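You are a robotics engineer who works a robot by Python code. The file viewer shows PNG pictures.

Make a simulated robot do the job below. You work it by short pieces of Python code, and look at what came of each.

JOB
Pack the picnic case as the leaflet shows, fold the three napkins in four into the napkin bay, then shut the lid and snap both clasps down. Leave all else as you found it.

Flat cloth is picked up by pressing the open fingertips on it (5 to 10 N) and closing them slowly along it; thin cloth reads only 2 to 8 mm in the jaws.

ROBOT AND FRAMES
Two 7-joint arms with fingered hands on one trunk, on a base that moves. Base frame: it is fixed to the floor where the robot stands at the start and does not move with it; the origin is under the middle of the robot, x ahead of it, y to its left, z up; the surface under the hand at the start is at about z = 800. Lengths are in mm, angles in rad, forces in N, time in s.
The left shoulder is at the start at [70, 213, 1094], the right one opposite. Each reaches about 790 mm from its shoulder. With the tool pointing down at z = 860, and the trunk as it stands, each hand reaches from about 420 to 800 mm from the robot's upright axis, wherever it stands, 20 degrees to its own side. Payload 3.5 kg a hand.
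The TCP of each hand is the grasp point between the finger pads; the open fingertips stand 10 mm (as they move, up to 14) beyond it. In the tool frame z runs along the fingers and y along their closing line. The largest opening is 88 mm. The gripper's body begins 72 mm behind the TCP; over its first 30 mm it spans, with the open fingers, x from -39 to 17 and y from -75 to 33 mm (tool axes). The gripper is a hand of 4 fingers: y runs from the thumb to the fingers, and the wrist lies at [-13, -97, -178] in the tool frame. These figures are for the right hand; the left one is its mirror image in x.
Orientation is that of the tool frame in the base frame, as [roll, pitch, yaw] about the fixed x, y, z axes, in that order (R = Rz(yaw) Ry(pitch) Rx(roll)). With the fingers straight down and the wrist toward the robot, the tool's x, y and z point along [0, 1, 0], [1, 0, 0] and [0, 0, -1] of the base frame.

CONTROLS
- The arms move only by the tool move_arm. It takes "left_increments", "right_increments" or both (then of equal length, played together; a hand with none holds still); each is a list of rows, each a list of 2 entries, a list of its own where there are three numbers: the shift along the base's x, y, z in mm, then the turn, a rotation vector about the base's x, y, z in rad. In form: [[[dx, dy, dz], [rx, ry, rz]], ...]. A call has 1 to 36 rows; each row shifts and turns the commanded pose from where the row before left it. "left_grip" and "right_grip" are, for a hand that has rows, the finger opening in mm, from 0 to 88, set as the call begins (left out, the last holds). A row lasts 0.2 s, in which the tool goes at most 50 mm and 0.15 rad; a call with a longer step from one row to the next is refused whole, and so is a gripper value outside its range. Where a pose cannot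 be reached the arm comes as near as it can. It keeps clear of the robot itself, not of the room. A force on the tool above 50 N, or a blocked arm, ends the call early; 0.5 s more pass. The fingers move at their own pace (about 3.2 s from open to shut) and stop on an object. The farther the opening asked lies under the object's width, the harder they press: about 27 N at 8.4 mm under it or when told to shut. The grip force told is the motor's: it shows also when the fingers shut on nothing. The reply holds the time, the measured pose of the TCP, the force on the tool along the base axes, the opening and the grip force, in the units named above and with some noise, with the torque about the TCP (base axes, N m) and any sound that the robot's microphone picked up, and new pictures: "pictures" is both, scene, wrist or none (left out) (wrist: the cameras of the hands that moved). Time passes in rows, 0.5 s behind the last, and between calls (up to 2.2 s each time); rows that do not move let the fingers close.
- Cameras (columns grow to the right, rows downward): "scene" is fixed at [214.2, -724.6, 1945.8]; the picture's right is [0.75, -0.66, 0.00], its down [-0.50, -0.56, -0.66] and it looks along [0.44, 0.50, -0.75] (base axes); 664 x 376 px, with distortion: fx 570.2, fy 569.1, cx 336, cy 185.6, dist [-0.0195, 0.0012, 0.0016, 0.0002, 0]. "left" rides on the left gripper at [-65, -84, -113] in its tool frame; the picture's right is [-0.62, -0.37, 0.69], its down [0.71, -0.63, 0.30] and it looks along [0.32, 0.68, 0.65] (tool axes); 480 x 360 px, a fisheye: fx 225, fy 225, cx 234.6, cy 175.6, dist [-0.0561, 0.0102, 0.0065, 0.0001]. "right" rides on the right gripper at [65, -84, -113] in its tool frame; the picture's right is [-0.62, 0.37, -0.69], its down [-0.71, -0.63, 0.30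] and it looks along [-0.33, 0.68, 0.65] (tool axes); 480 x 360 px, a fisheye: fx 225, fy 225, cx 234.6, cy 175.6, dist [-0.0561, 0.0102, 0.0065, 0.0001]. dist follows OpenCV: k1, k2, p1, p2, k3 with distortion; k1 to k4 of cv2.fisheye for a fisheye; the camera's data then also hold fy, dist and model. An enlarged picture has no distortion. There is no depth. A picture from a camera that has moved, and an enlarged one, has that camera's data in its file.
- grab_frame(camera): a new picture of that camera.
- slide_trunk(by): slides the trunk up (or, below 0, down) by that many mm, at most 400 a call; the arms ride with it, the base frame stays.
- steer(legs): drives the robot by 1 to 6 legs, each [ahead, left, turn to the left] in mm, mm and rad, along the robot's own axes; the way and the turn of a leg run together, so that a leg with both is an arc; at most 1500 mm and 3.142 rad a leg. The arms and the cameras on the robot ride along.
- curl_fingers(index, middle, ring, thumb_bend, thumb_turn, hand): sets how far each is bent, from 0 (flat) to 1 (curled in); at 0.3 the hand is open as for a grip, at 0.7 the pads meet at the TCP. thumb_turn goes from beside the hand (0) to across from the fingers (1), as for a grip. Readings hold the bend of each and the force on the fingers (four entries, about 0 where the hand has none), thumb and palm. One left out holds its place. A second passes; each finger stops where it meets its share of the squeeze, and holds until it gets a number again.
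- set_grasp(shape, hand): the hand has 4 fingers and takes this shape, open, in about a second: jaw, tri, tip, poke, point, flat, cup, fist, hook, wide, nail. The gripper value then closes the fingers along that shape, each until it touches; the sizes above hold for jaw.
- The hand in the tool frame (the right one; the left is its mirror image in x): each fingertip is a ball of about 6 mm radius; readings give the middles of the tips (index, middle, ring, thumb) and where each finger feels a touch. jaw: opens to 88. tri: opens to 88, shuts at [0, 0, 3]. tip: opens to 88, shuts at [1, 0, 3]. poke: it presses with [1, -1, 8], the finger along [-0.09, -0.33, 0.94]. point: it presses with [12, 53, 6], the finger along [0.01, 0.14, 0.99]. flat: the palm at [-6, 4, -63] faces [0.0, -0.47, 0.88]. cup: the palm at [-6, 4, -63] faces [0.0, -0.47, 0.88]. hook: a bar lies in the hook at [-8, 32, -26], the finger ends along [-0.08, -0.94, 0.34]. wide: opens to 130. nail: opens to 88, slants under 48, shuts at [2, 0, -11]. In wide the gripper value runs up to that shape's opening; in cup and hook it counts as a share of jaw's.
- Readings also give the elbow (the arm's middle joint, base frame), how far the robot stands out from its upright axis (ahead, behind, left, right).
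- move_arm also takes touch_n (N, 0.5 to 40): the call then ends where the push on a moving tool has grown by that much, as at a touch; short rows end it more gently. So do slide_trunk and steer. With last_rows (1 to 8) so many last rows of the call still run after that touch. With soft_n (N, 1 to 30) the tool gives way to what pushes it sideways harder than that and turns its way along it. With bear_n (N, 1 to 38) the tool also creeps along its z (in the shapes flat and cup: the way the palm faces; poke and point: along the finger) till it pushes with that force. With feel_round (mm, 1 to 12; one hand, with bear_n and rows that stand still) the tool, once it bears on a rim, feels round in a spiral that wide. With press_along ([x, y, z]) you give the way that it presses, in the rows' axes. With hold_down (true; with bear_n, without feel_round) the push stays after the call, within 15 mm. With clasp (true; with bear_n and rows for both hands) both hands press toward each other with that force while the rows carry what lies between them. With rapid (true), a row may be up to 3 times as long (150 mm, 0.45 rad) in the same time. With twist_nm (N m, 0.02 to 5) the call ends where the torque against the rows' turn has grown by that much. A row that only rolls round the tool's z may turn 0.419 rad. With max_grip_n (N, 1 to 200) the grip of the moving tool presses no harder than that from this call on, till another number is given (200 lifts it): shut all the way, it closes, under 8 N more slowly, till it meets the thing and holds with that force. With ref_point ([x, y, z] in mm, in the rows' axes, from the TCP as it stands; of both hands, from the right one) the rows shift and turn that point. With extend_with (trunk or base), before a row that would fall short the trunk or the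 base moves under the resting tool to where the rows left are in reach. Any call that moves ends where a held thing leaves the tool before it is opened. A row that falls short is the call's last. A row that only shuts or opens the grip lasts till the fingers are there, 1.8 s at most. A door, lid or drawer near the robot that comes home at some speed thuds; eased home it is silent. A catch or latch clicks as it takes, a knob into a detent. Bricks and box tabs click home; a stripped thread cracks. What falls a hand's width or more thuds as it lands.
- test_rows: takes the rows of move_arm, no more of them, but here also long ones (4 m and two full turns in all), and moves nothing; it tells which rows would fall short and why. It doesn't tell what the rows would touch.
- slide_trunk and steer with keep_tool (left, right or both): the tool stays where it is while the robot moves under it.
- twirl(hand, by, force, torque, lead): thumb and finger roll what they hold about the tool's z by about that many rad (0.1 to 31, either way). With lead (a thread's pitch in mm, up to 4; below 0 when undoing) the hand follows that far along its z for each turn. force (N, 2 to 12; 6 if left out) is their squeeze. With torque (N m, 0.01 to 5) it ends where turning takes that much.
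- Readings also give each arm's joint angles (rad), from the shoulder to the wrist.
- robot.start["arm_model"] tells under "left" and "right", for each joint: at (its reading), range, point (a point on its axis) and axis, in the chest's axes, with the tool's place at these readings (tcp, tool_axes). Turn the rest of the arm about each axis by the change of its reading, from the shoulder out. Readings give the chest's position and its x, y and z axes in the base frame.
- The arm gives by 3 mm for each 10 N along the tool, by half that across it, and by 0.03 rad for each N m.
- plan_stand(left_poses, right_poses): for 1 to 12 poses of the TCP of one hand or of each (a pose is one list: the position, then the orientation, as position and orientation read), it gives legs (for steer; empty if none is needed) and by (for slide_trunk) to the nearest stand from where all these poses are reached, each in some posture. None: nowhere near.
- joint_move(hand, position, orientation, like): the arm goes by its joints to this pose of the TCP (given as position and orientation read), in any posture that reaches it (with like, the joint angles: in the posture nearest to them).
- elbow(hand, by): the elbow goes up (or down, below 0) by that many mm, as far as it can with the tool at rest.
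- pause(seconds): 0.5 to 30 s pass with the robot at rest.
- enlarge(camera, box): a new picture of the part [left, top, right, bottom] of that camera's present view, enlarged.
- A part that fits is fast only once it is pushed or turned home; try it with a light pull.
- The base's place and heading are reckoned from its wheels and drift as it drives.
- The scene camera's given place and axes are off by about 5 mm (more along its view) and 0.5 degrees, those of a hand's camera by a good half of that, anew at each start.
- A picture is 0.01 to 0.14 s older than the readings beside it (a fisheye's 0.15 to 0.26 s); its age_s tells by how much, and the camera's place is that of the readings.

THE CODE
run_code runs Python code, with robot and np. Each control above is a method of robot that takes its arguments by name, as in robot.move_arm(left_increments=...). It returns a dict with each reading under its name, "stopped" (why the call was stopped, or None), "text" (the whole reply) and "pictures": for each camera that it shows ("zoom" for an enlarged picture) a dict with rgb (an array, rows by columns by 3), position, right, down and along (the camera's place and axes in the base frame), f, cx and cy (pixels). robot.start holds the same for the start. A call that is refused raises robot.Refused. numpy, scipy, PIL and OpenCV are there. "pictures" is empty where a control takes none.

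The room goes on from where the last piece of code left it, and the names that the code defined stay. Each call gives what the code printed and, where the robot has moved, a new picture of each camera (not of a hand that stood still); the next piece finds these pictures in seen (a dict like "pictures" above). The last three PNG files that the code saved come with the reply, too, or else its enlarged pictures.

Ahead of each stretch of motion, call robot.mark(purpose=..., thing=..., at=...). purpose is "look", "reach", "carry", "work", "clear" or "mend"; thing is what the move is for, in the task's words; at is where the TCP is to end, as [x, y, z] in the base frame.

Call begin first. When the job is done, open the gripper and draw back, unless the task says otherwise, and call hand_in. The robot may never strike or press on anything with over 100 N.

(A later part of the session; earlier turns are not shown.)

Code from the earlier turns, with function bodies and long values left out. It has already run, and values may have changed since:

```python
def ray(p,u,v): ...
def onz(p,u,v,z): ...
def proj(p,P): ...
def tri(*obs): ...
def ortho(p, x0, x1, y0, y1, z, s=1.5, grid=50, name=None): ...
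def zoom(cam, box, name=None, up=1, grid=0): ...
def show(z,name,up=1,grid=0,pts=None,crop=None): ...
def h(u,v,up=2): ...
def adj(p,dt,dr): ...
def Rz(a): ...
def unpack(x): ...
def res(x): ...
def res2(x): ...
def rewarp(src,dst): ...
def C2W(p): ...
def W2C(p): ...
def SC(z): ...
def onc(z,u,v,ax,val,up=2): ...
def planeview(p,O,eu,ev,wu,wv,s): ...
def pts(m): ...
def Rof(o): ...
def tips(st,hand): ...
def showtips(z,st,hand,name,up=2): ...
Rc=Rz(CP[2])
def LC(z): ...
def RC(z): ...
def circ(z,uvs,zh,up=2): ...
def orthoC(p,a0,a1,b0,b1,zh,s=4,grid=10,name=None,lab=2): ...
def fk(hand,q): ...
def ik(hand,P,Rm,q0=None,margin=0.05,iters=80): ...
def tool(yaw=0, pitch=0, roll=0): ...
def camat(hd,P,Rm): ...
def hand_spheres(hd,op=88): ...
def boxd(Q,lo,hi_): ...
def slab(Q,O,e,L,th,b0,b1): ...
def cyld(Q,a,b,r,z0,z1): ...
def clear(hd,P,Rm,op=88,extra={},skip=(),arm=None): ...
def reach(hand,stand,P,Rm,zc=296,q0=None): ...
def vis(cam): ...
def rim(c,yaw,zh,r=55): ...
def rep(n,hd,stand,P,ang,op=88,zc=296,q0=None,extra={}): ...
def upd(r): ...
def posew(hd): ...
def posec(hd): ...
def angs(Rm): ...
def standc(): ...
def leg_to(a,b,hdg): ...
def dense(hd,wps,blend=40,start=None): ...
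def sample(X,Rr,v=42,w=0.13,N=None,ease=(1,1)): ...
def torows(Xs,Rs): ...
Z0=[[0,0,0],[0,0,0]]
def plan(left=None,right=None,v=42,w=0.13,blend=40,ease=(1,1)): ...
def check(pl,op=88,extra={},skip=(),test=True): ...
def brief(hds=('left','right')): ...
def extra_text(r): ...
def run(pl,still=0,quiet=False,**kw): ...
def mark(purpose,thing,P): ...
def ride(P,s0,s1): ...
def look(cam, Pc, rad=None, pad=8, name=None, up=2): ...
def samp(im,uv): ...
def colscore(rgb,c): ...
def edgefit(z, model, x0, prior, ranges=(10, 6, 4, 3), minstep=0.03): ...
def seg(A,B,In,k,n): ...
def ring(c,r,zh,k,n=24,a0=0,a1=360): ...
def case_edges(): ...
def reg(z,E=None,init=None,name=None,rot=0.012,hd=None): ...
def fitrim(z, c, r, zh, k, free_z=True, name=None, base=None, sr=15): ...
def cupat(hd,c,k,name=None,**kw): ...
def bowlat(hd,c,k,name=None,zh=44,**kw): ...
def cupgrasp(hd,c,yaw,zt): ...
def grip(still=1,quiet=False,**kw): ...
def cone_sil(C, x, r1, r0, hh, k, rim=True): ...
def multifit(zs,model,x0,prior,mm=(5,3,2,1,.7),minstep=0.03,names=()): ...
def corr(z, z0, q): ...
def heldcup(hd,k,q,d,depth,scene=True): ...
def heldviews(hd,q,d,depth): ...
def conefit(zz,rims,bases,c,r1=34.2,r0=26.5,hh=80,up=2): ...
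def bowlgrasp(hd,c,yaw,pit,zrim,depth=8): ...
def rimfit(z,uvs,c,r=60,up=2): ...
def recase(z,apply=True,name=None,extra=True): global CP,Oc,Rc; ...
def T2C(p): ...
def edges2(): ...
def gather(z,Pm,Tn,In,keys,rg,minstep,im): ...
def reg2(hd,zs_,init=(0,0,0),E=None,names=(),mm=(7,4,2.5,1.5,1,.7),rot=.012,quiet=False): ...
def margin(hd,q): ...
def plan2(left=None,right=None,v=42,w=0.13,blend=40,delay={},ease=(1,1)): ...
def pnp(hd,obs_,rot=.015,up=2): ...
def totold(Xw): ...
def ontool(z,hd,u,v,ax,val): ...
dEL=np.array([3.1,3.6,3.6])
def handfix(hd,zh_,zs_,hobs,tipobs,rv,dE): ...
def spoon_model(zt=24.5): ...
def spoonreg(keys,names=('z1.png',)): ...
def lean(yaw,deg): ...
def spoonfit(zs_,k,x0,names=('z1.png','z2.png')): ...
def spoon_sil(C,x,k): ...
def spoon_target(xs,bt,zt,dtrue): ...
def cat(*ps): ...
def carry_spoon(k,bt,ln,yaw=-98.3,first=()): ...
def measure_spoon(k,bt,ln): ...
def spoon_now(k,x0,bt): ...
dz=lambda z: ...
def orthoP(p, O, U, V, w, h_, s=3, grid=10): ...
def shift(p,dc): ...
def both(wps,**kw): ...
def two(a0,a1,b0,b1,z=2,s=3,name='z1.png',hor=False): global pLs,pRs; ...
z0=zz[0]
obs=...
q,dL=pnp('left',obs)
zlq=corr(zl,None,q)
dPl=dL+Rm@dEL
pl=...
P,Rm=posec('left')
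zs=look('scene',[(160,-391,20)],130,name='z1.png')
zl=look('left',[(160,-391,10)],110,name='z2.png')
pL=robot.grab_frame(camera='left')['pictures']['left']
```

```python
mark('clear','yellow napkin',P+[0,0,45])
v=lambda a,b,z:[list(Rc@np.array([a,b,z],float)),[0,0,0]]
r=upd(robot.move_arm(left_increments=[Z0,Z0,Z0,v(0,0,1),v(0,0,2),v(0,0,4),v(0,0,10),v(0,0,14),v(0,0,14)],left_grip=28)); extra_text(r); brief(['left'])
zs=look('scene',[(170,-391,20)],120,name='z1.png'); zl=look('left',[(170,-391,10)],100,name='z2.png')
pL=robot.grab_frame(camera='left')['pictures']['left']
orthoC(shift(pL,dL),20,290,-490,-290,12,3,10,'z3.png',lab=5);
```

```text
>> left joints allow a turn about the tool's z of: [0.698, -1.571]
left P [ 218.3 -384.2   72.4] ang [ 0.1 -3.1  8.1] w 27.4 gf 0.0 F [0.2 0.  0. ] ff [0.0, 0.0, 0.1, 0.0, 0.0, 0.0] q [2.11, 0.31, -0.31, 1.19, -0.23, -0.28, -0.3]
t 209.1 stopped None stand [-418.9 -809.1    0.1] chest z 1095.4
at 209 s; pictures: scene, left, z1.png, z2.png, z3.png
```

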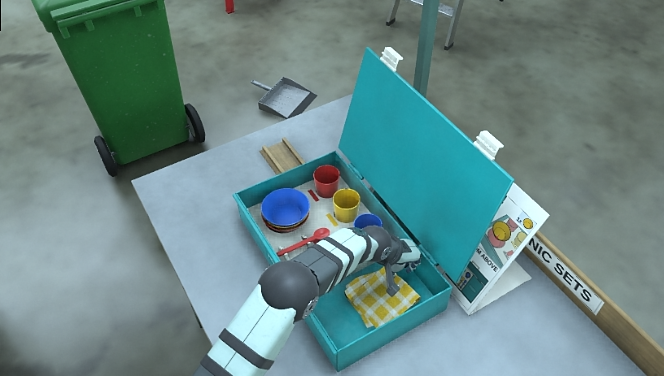

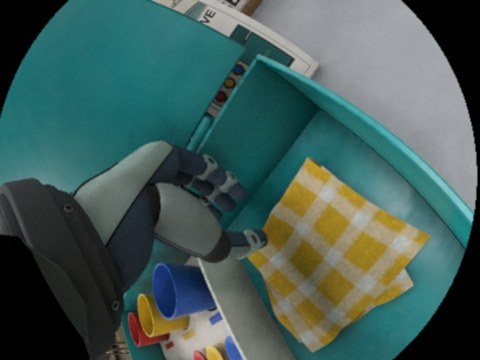

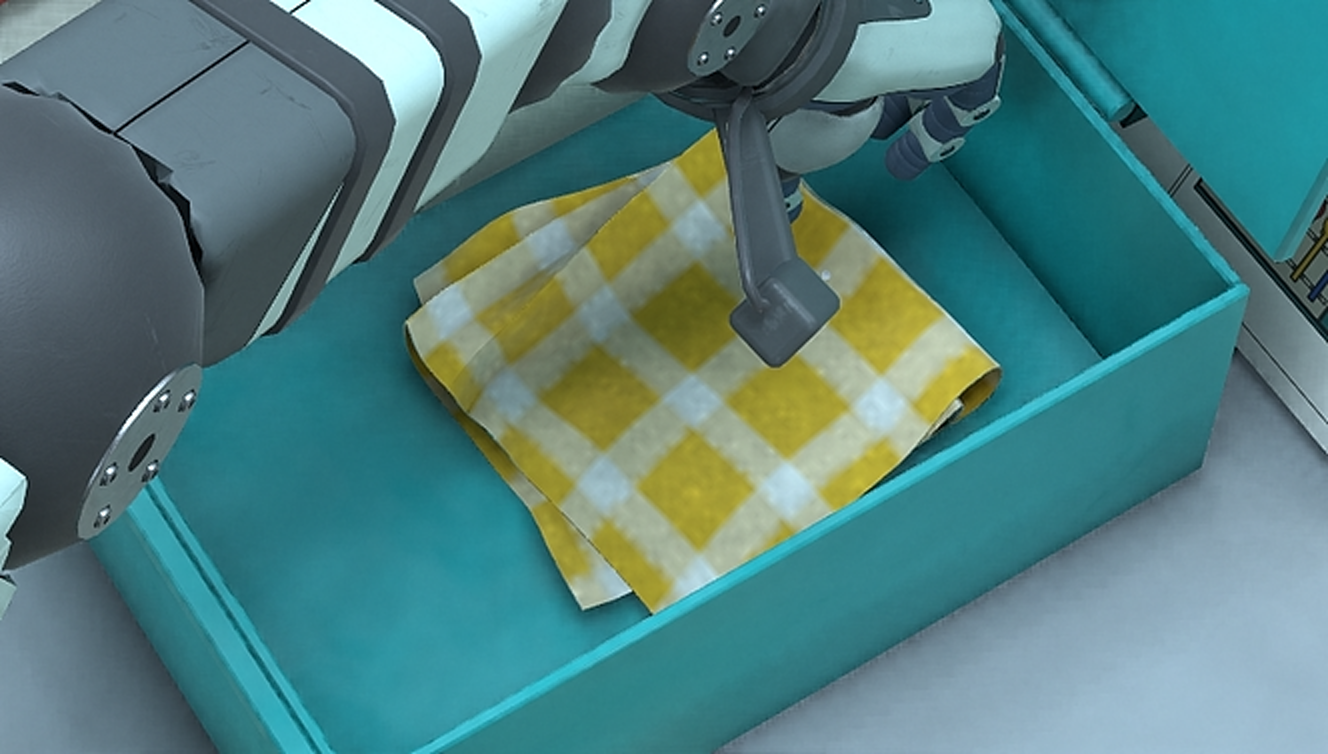

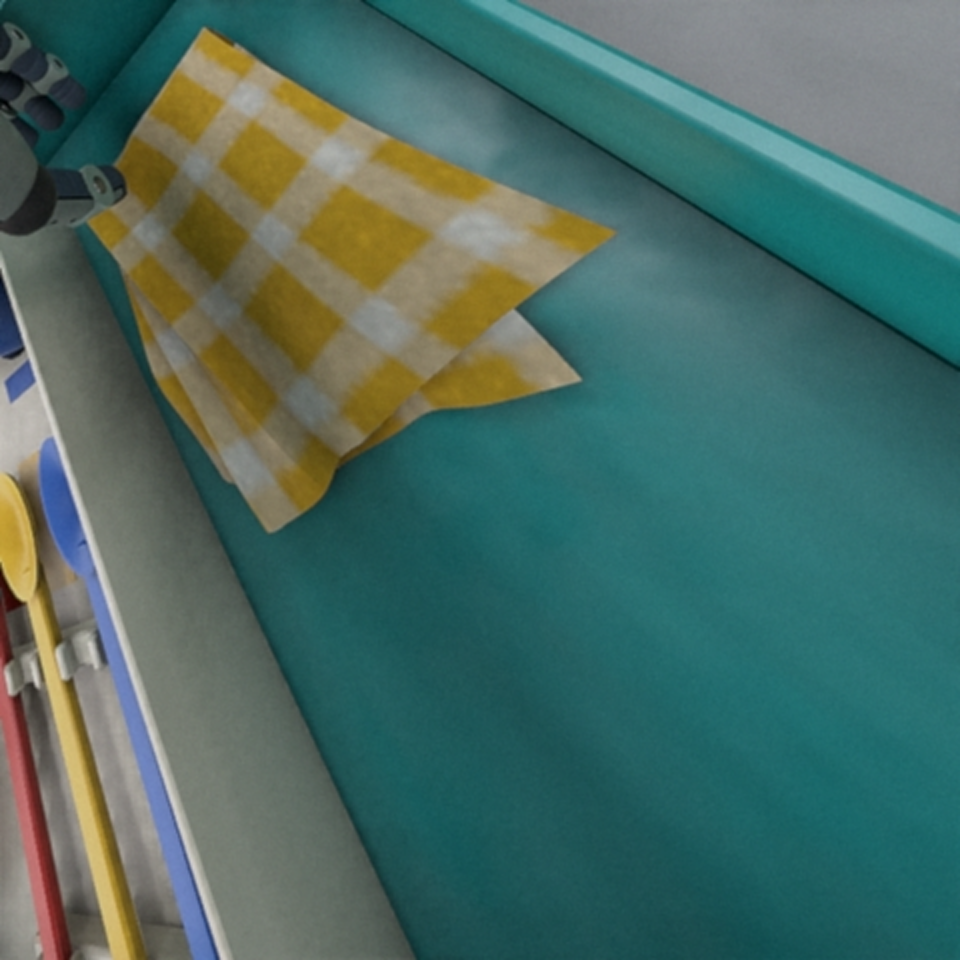

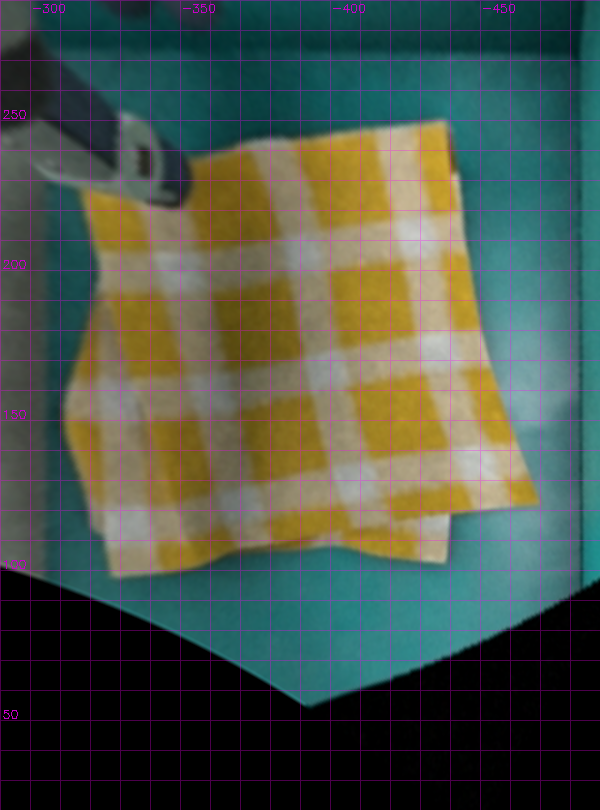

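```python
P,Rm=posec('left')
pl=plan2(left=[(P+[-3,0,72],(0,0,3),30),((225,-580,145),(0,0,0),50),((255,-787,120),(0,0,0))],right=[((255,-994,124),(0,0,0))],v=44,w=.13,delay={'right':4})
check(pl,50)
mark('reach','red napkin',(255,-787,120))
r=run(pl,left_grip=50,right_grip=50)
two(100,420,-1050,-730,1,hor=True)
```

```text
left rows 12 ikerr 0 [2.11, -0.35, 0.12, 1.03, 0.16, -0.44, 0.27] {'back': (19, 5, 1), 'lid': (32, 5, 1), 'rightw': (41, 4, 4), 'div': (65, 12, 1)}
right rows 12 ikerr 0 [2.05, 0.31, 0.74, 1.18, 0.69, -0.15, -0.56] {'table': (115, 0, 11), 'rightw': (442, 23, 9), 'front': (444, 23, 5), 'leaf': (447, 23, 11)}
every row is in reach
left fingertips at the last pose, as now bent (base frame): [[764.0, -690.0, 916.0], [766.0, -676.0, 916.0], [769.0, -663.0, 919.0], [724.0, -678.0, 916.0]]
right fingertips at the last pose, as now bent (base frame): [[738.0, -886.0, 918.0], [736.0, -900.0, 919.0], [733.0, -913.0, 922.0], [676.0, -879.0, 920.0]]
>> left joints allow a turn about the tool's z of: [1.222, 0.0]
right joints allow a turn about the tool's z of: [0.873, -1.222]
left P [ 256.2 -788.1  120.4] ang [ 0.  -0.1  0.1] w 48.0 gf 0.2 F [ 0.   0.  -0.2] ff [0.0, 0.0, 0.1, 0.0, 0.0, 0.1] q [2.14, -0.31, 0.22, 1.07, 0.26, -0.41, 0.19]
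right P [ 255.9 -994.6  123.2] ang [-0.  -0.2 -0. ] w 49.0 gf 0.2 F [ 0.4  0.6 -0.5] ff [0.0, 0.0, 0.0, 0.0, 0.0, 0.0] q [2.09, 0.31, 0.71, 1.23, 0.67, -0.14, -0.52]
t 212.4 stopped None stand [-418.9 -809.1    0.1] chest z 1095.9
at 212 s; pictures: scene, right, left, z1.png
```

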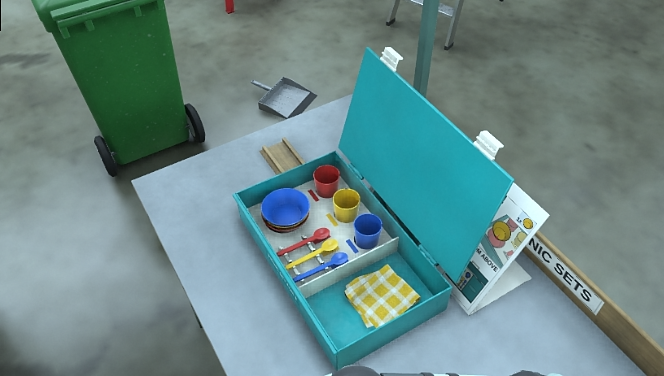

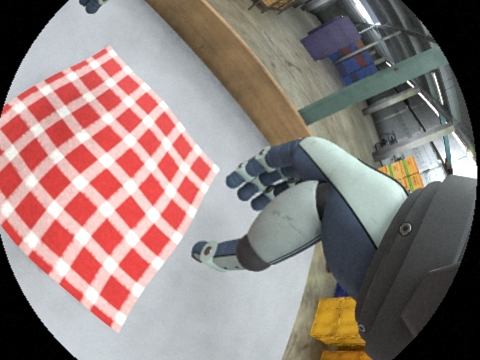

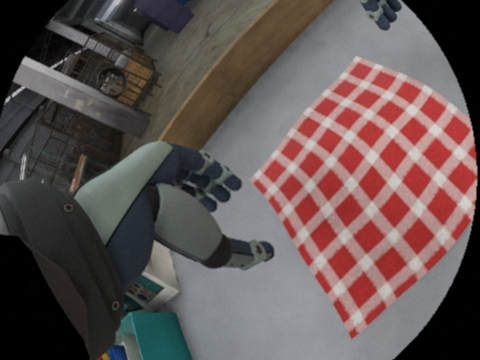

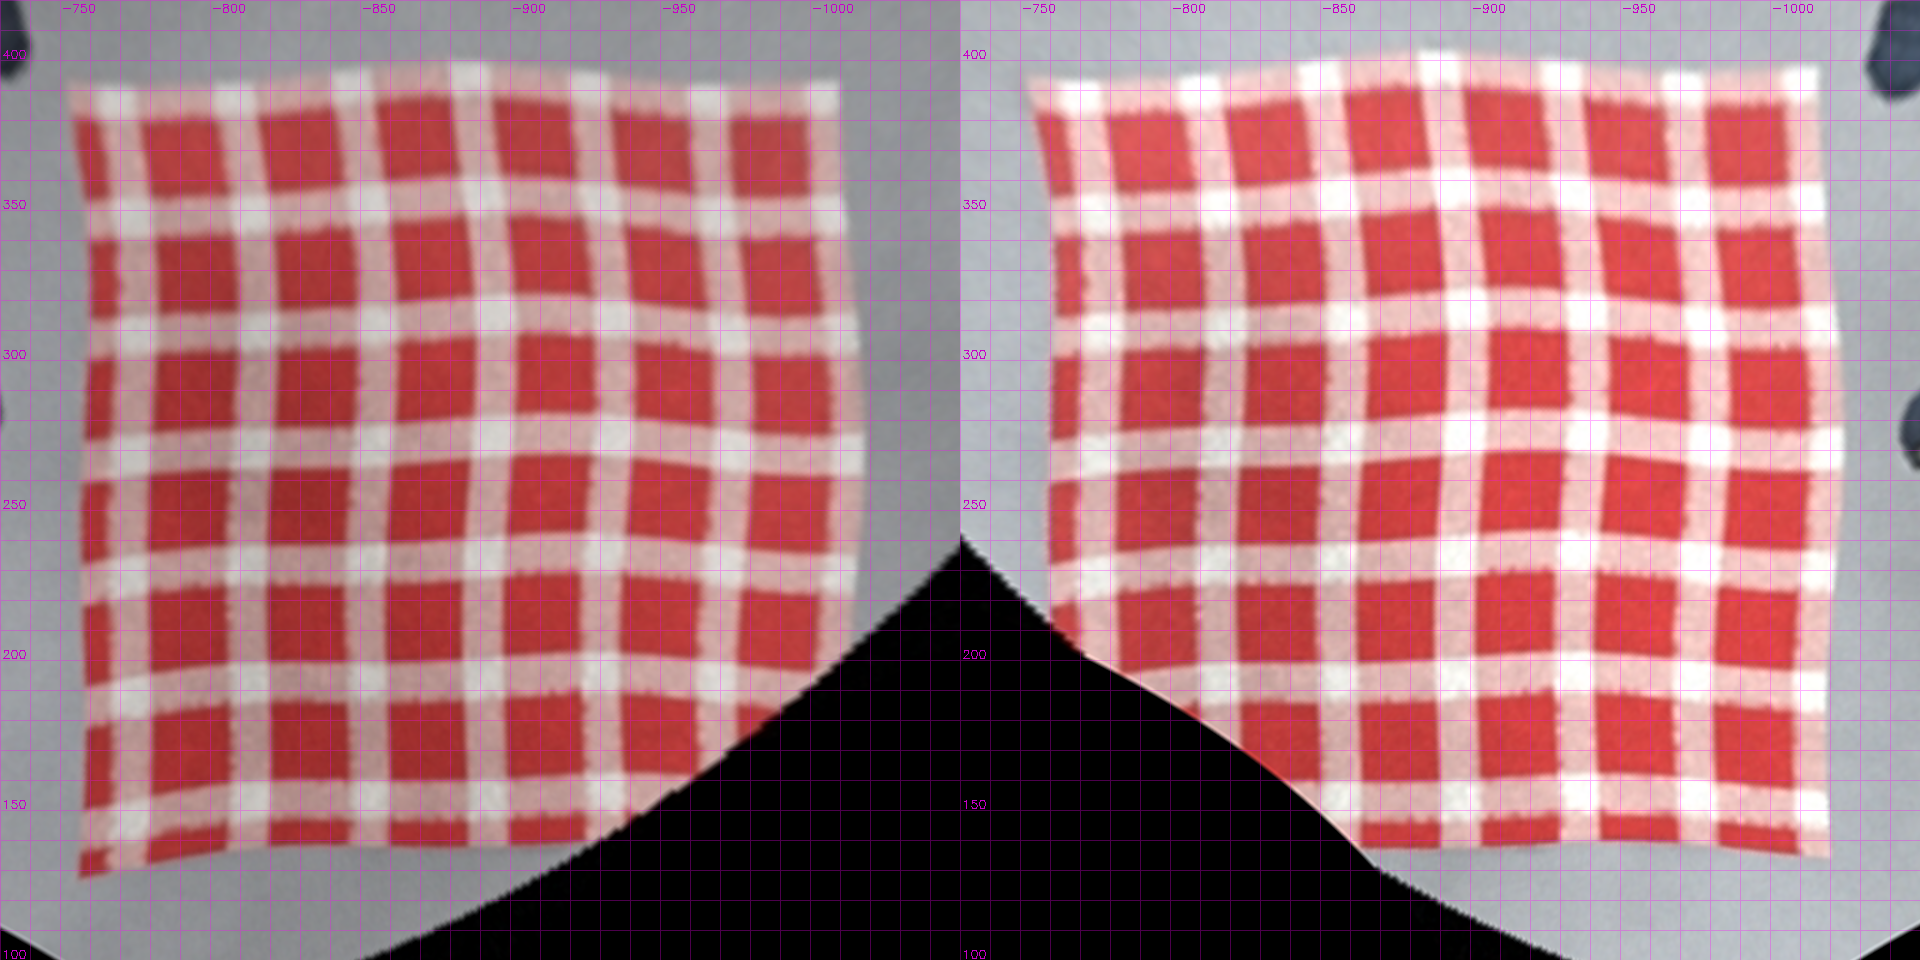

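```python
PL=np.array([258.4,-790,16.]); PR=np.array([267.5,-996,19.])
pl=plan(left=[(PL+[0,0,25],(1,0,0),15),(PL,)],right=[(PR+[0,0,25],(1,0,0),15),(PR,)],v=26)
mark('reach','red napkin',(258.4,-790,8))
r=run(pl)
rows=[dz(-1)]+[Z0]*3
r=upd(robot.move_arm(left_increments=rows,right_increments=rows,bear_n=7)); brief()
two(130,400,-1050,-730,1,hor=True,name='z1.png')
```

```text
>> left joints allow a turn about the tool's z of: [1.047, -0.349]
right joints allow a turn about the tool's z of: [0.873, -1.047]
left P [ 257.8 -788.4   15.8] ang [ 0.8  0.1 -0.1] w 48.0 gf 0.0 F [ 0.  -0.1 -0.2] ff [0.0, 0.0, 0.0, 0.0, 0.0, 0.0] q [1.88, -0.32, 0.21, 0.97, 0.32, -0.25, 0.16]
right P [ 267.3 -995.5   19.6] ang [ 0.8 -0.1 -0.1] w 49.0 gf 0.2 F [-0.2  0.3 -0.7] ff [0.0, 0.1, 0.0, 0.1, 0.0, 0.0] q [1.84, 0.28, 0.7, 1.1, 0.54, -0.04, -0.57]
t 214.8 stopped None stand [-418.9 -809.1    0.1] chest z 1095.2
left P [ 258.  -788.9    6.8] ang [ 0.8  0.2 -0.1] w 48.2 gf 0.1 F [-0.2 -0.   4.7] ff [0.0, 0.0, 0.0, 0.1, 0.0, 0.0] q [1.85, -0.32, 0.2, 0.94, 0.32, -0.25, 0.16]
right P [ 267.4 -994.7   12.5] ang [0.8 0.6 0. ] w 49.0 gf 0.0 F [-0.1  0.7  5.5] ff [0.0, 0.0, 0.0, 0.1, 0.0, 0.1] q [1.82, 0.28, 0.7, 1.1, 0.52, -0.02, -0.57]
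t 215.9 stopped None stand [-418.9 -809.1    0.1] chest z 1095.6
at 216 s; pictures: scene, right, left, z1.png
```

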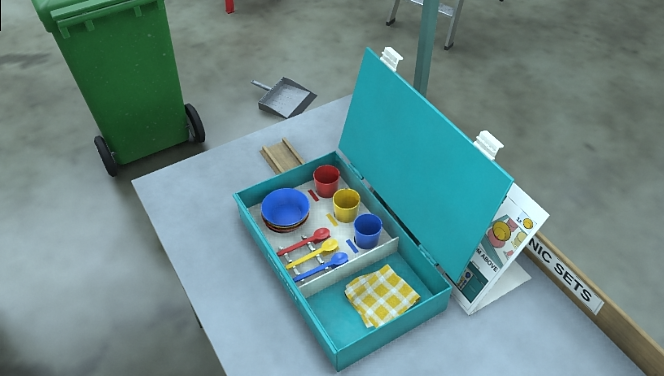

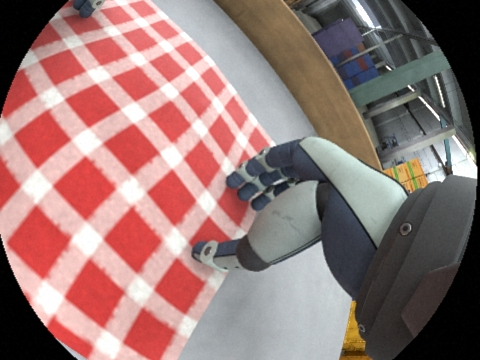

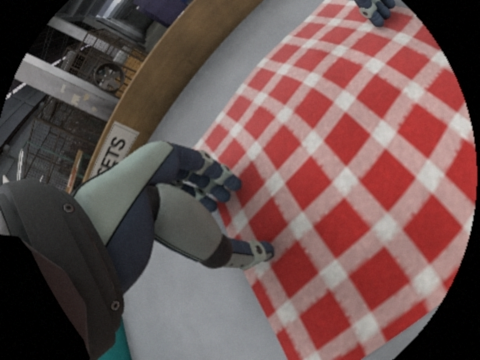

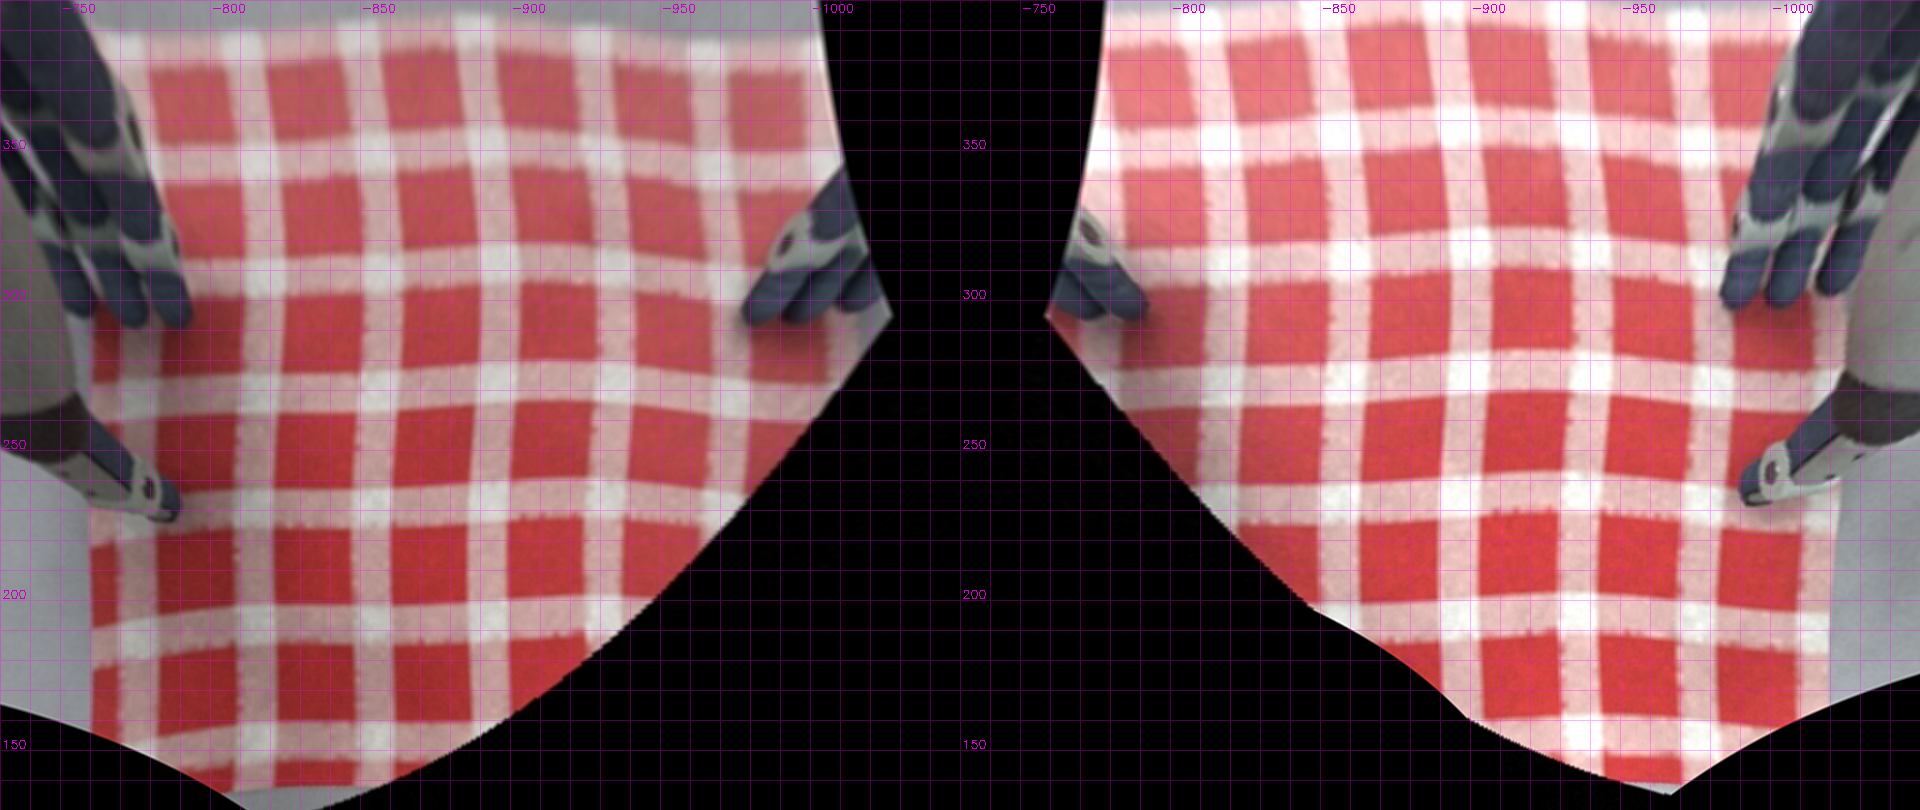

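```python
mark('work','red napkin',posec('left')[0])
rows=[dz(-1)]+[Z0]*10
r=upd(robot.move_arm(left_increments=rows,right_increments=rows,bear_n=7,left_grip=0,right_grip=0,max_grip_n=16)); extra_text(r); brief()
two(130,400,-1050,-730,1,hor=True,name='z1.png')
```

```text
>> left_touch: [-, -, -, [-1.7, -12.2, 11.2]]
left joints allow a turn about the tool's z of: [1.047, -0.349]
right joints allow a turn about the tool's z of: [0.698, -1.047]
left P [ 257.9 -788.9    7.3] ang [ 0.8  0.2 -0.1] w 0.0 gf 15.7 F [-1.3 -0.7  6.6] ff [0.1, 0.1, 0.0, 0.1, 0.7, 0.0] q [1.84, -0.32, 0.2, 0.93, 0.32, -0.25, 0.16]
right P [ 266.8 -994.2   13.4] ang [ 0.8  0.4 -0. ] w 0.0 gf 16.3 F [-1.5  0.4  7.8] ff [0.0, 0.1, 0.1, 0.1, 0.0, 0.0] q [1.82, 0.27, 0.7, 1.09, 0.52, -0.03, -0.57]
t 218.6 stopped None stand [-419.  -809.1    0.1] chest z 1095.1
at 219 s; pictures: scene, right, left, z1.png
```

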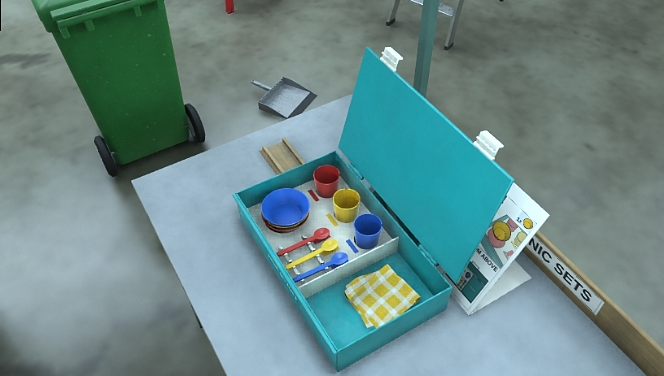

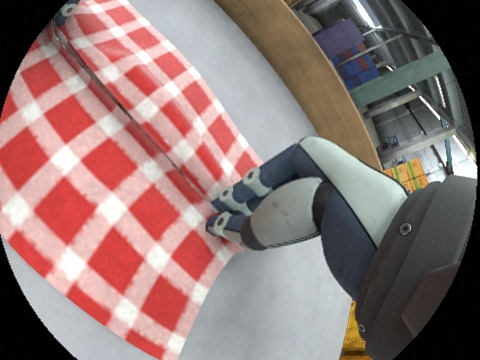

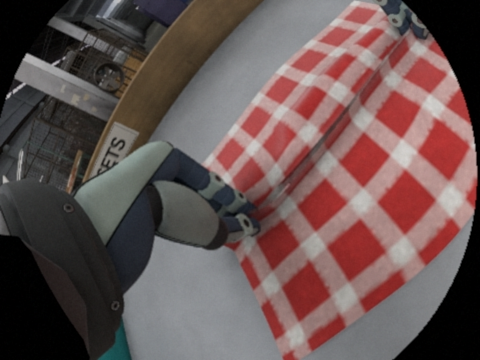

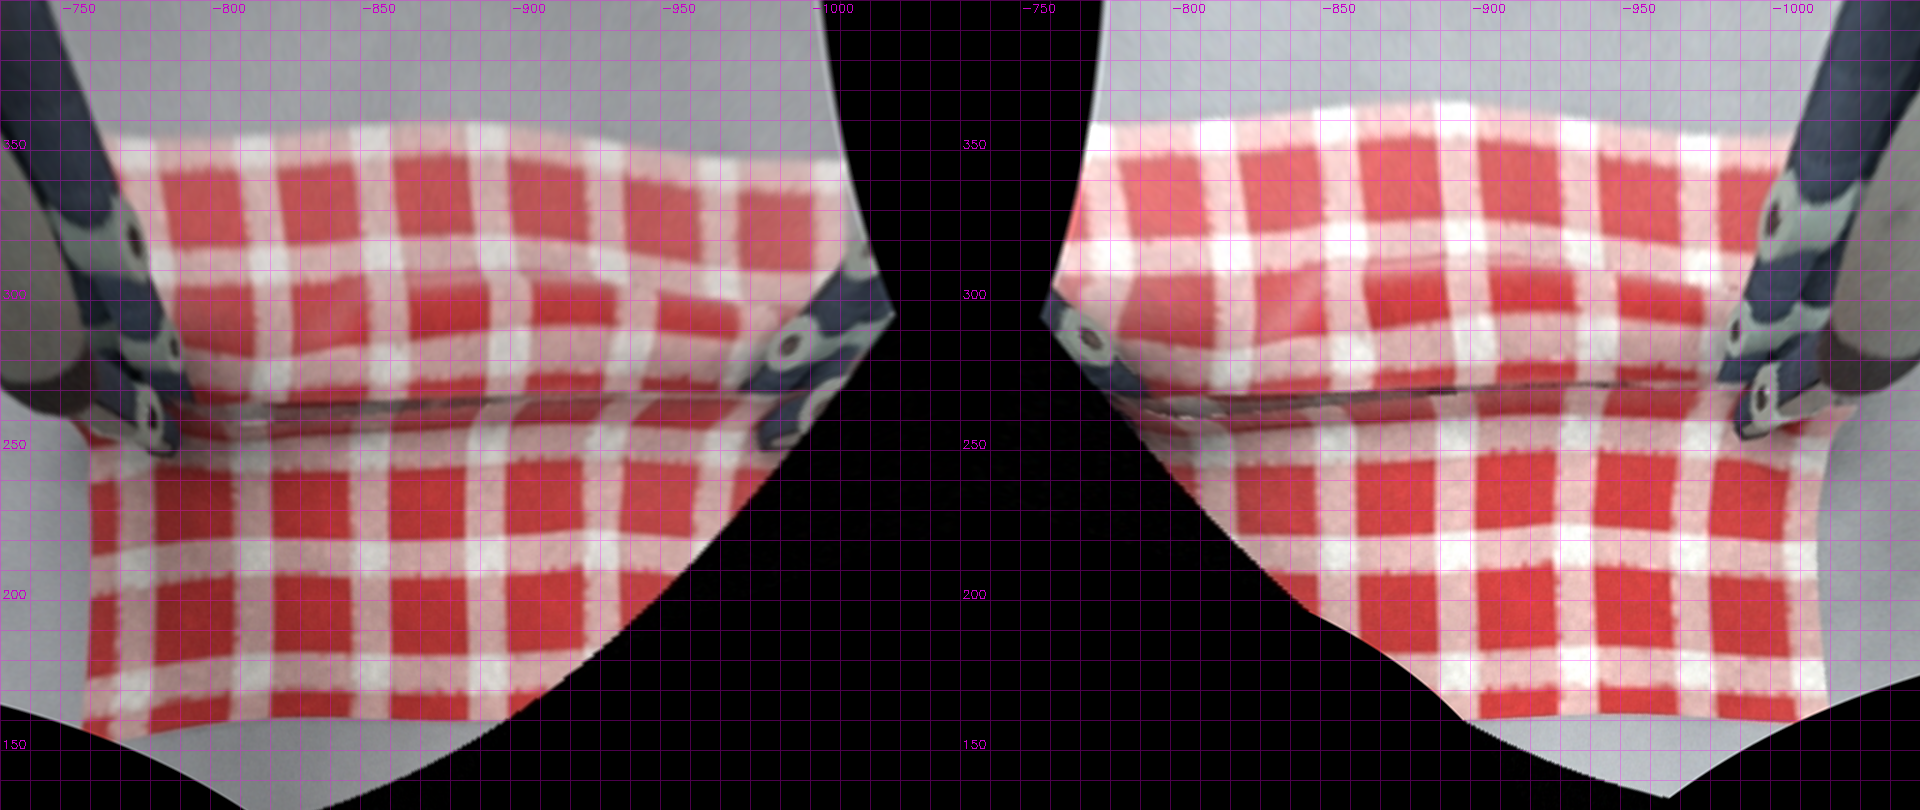

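```python
PL,_=posec('left'); PR,_=posec('right'); dLR=PR-PL; dLR[2]=4; print(dLR)
bL=PL[1]
pl=both([((PL[0]-8,bL,128),(.8,3,0),45),((34,bL,126),(.8,12,0))],v=30,w=.11)
check(pl,0)
mark('work','red napkin',(34,bL,126))
r=run(pl)
two(-60,130,-1060,-720,25)
```

```text
[   8.9 -205.3    4. ]
left rows 13 ikerr 0 [2.7, -0.35, 0.68, 2.21, 0.6, 0.28, 0.72] {'table': (13, 0, 1), 'leaf': (231, 13, 1), 'rightw': (250, 28, 1), 'front': (255, 27, 1)}
right rows 13 ikerr 0 [2.45, 0.66, 0.7, 2.41, 0.89, 0.57, -0.05] {'table': (19, 0, 1), 'leaf': (421, 23, 1), 'rightw': (424, 23, 1), 'back': (435, 23, 1)}
every row is in reach
left fingertips at the last pose, as now bent (base frame): [[528.0, -647.0, 917.0], [529.0, -634.0, 917.0], [529.0, -619.0, 920.0], [518.0, -641.0, 915.0]]
right fingertips at the last pose, as now bent (base frame): [[500.0, -842.0, 920.0], [498.0, -857.0, 919.0], [493.0, -870.0, 922.0], [490.0, -846.0, 918.0]]
>> left joints allow a turn about the tool's z of: [3.316, -0.175]
right joints allow a turn about the tool's z of: [3.665, -3.316]
left P [  33.2 -789.2  122.1] ang [ 0.6 11.7  0. ] w 0.0 gf 15.8 F [-0.  -3.1 -0.6] ff [0.1, 0.0, 0.1, 0.0, 0.0, 0.0] q [2.56, -0.2, 0.82, 2.23, 0.84, 0.33, 0.68]
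right P [  42.  -995.8  125.1] ang [ 1.  11.8 -0.1] w 0.0 gf 16.0 F [-0.3  2.9 -0.3] ff [0.0, 0.0, 0.0, 0.1, 0.0, 0.0] q [2.45, 0.64, 0.7, 2.43, 0.89, 0.59, -0.03]
t 222.0 stopped None stand [-418.9 -809.1    0.1] chest z 1095.8
at 222 s; pictures: scene, right, left, z1.png
```

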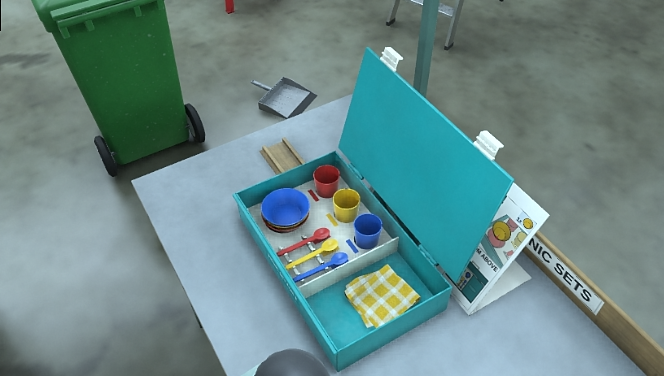

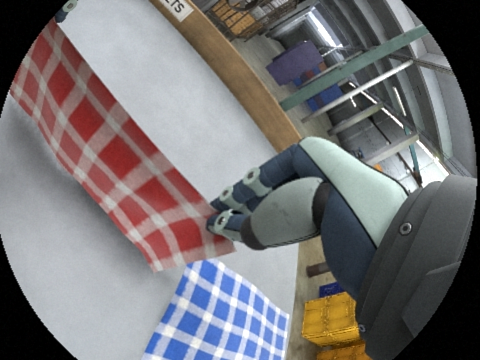

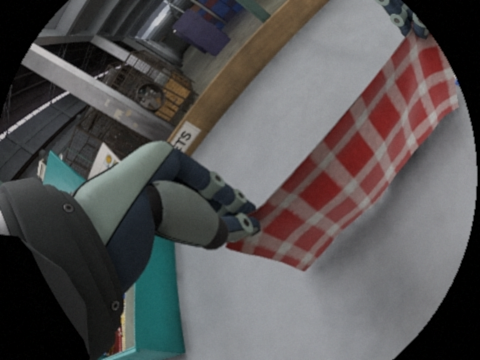

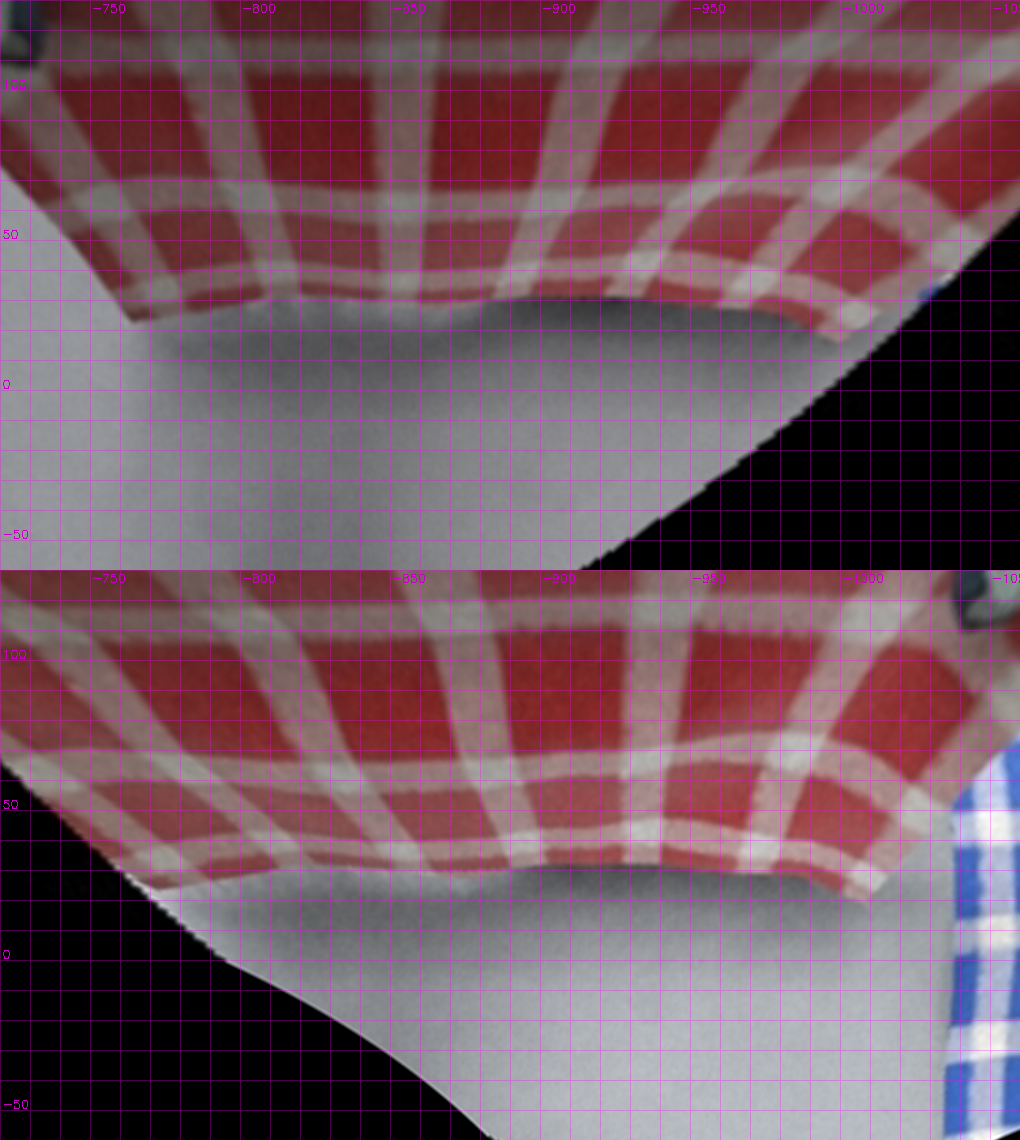

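```python
dLR=np.array([7,-203,3.5])
pl=both([((40,bL,101),(.8,11,0),10),((96,bL,90),(.8,9,0),25),((126,bL,70),(.8,6,0),20),((153,bL,47),(.8,2,0),20),((172,bL,19),(.8,-4,0))],v=16,w=.11)
check(pl,0,test=False)
mark('work','red napkin',(172,bL,19))
r=run(pl)
two(20,230,-1060,-720,4)
```

```text
left rows 13 ikerr 0 [2.03, -0.18, 0.51, 1.38, 0.53, -0.06, 0.1] {'table': (10, 4, 13), 'rightw': (251, 28, 13), 'front': (254, 28, 13), 'leaf': (255, 14, 13)}
right rows 13 ikerr 0 [1.98, 0.43, 0.71, 1.54, 0.63, 0.12, -0.46] {'table': (13, 12, 13), 'rightw': (421, 23, 13), 'front': (428, 23, 7), 'leaf': (451, 23, 13)}
>> left joints allow a turn about the tool's z of: [1.745, -0.524]
right joints allow a turn about the tool's z of: [1.222, -1.745]
left P [ 172.  -788.6   19.4] ang [ 1.1 -4.  -0.1] w 0.0 gf 16.3 F [-0.2  0.5 -0.2] ff [0.0, 0.0, 0.0, 0.0, 0.0, 0.0] q [2.06, -0.18, 0.51, 1.43, 0.53, -0.04, 0.12]
right P [ 179.7 -991.3   22.6] ang [ 0.8 -4.  -0.1] w 0.0 gf 16.4 F [-0.1  0.3 -0.4] ff [0.0, 0.0, 0.0, 0.0, 0.0, 0.0] q [2.0, 0.42, 0.71, 1.57, 0.64, 0.14, -0.44]
t 225.7 stopped None stand [-418.9 -809.1    0.1] chest z 1095.2
at 226 s; pictures: scene, right, left, z1.png
```

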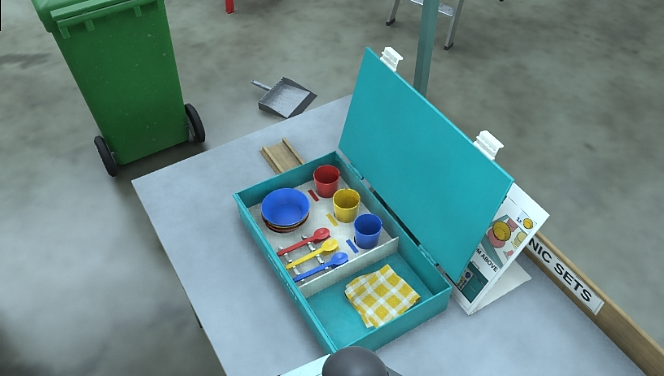

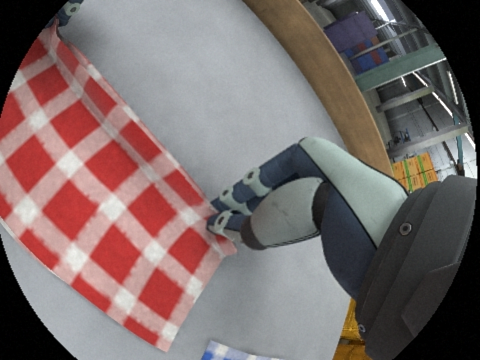

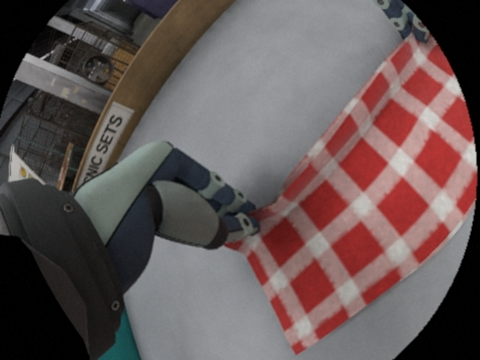

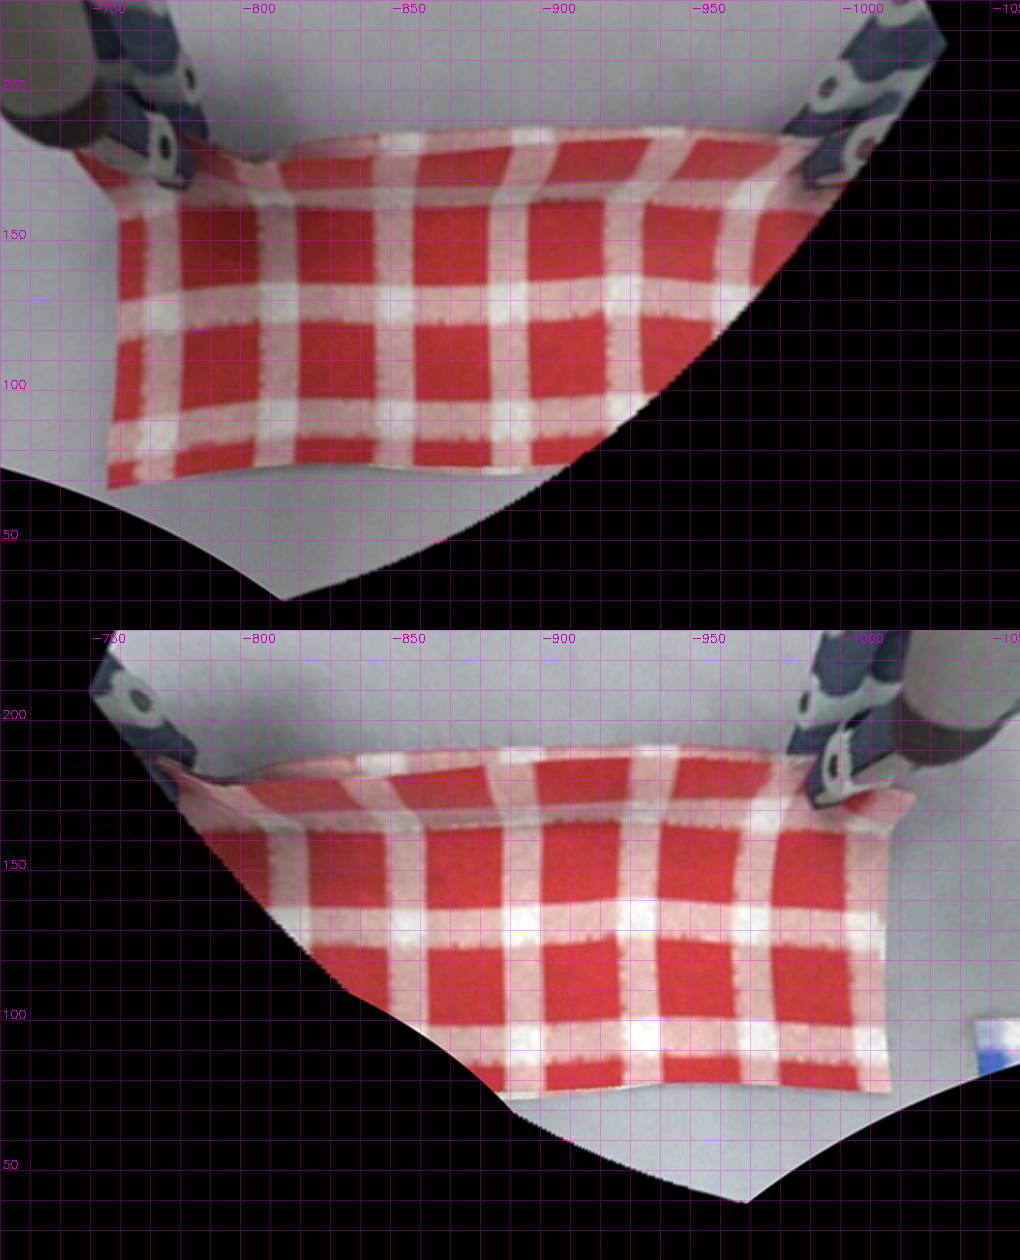

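```python
mark('clear','red napkin',(176,bL,23))
rows=[Z0,Z0,v(1,0,0),v(1,0,1),v(1,0,1),v(1,0,2)]
r=upd(robot.move_arm(left_increments=rows,right_increments=rows,left_grip=32,right_grip=32)); extra_text(r); brief()
two(20,230,-1060,-720,4)
```

```text
>> left joints allow a turn about the tool's z of: [1.745, -0.524]
right joints allow a turn about the tool's z of: [1.222, -1.745]
left P [ 176.8 -788.3   23.5] ang [ 1.1 -4.  -0.1] w 31.7 gf 0.0 F [-0.3 -0.1 -0.3] ff [0.0, 0.0, 0.0, 0.0, 0.0, 0.0] q [2.06, -0.18, 0.51, 1.41, 0.53, -0.05, 0.11]
right P [ 184.1 -991.2   26.1] ang [ 0.8 -4.  -0.1] w 31.0 gf 0.0 F [-0.3  0.3 -0.3] ff [0.0, 0.1, 0.1, 0.0, 0.0, 0.0] q [2.0, 0.42, 0.71, 1.55, 0.64, 0.12, -0.45]
t 228.2 stopped None stand [-418.9 -809.1    0.1] chest z 1095.2
at 228 s; pictures: scene, right, left, z1.png
```

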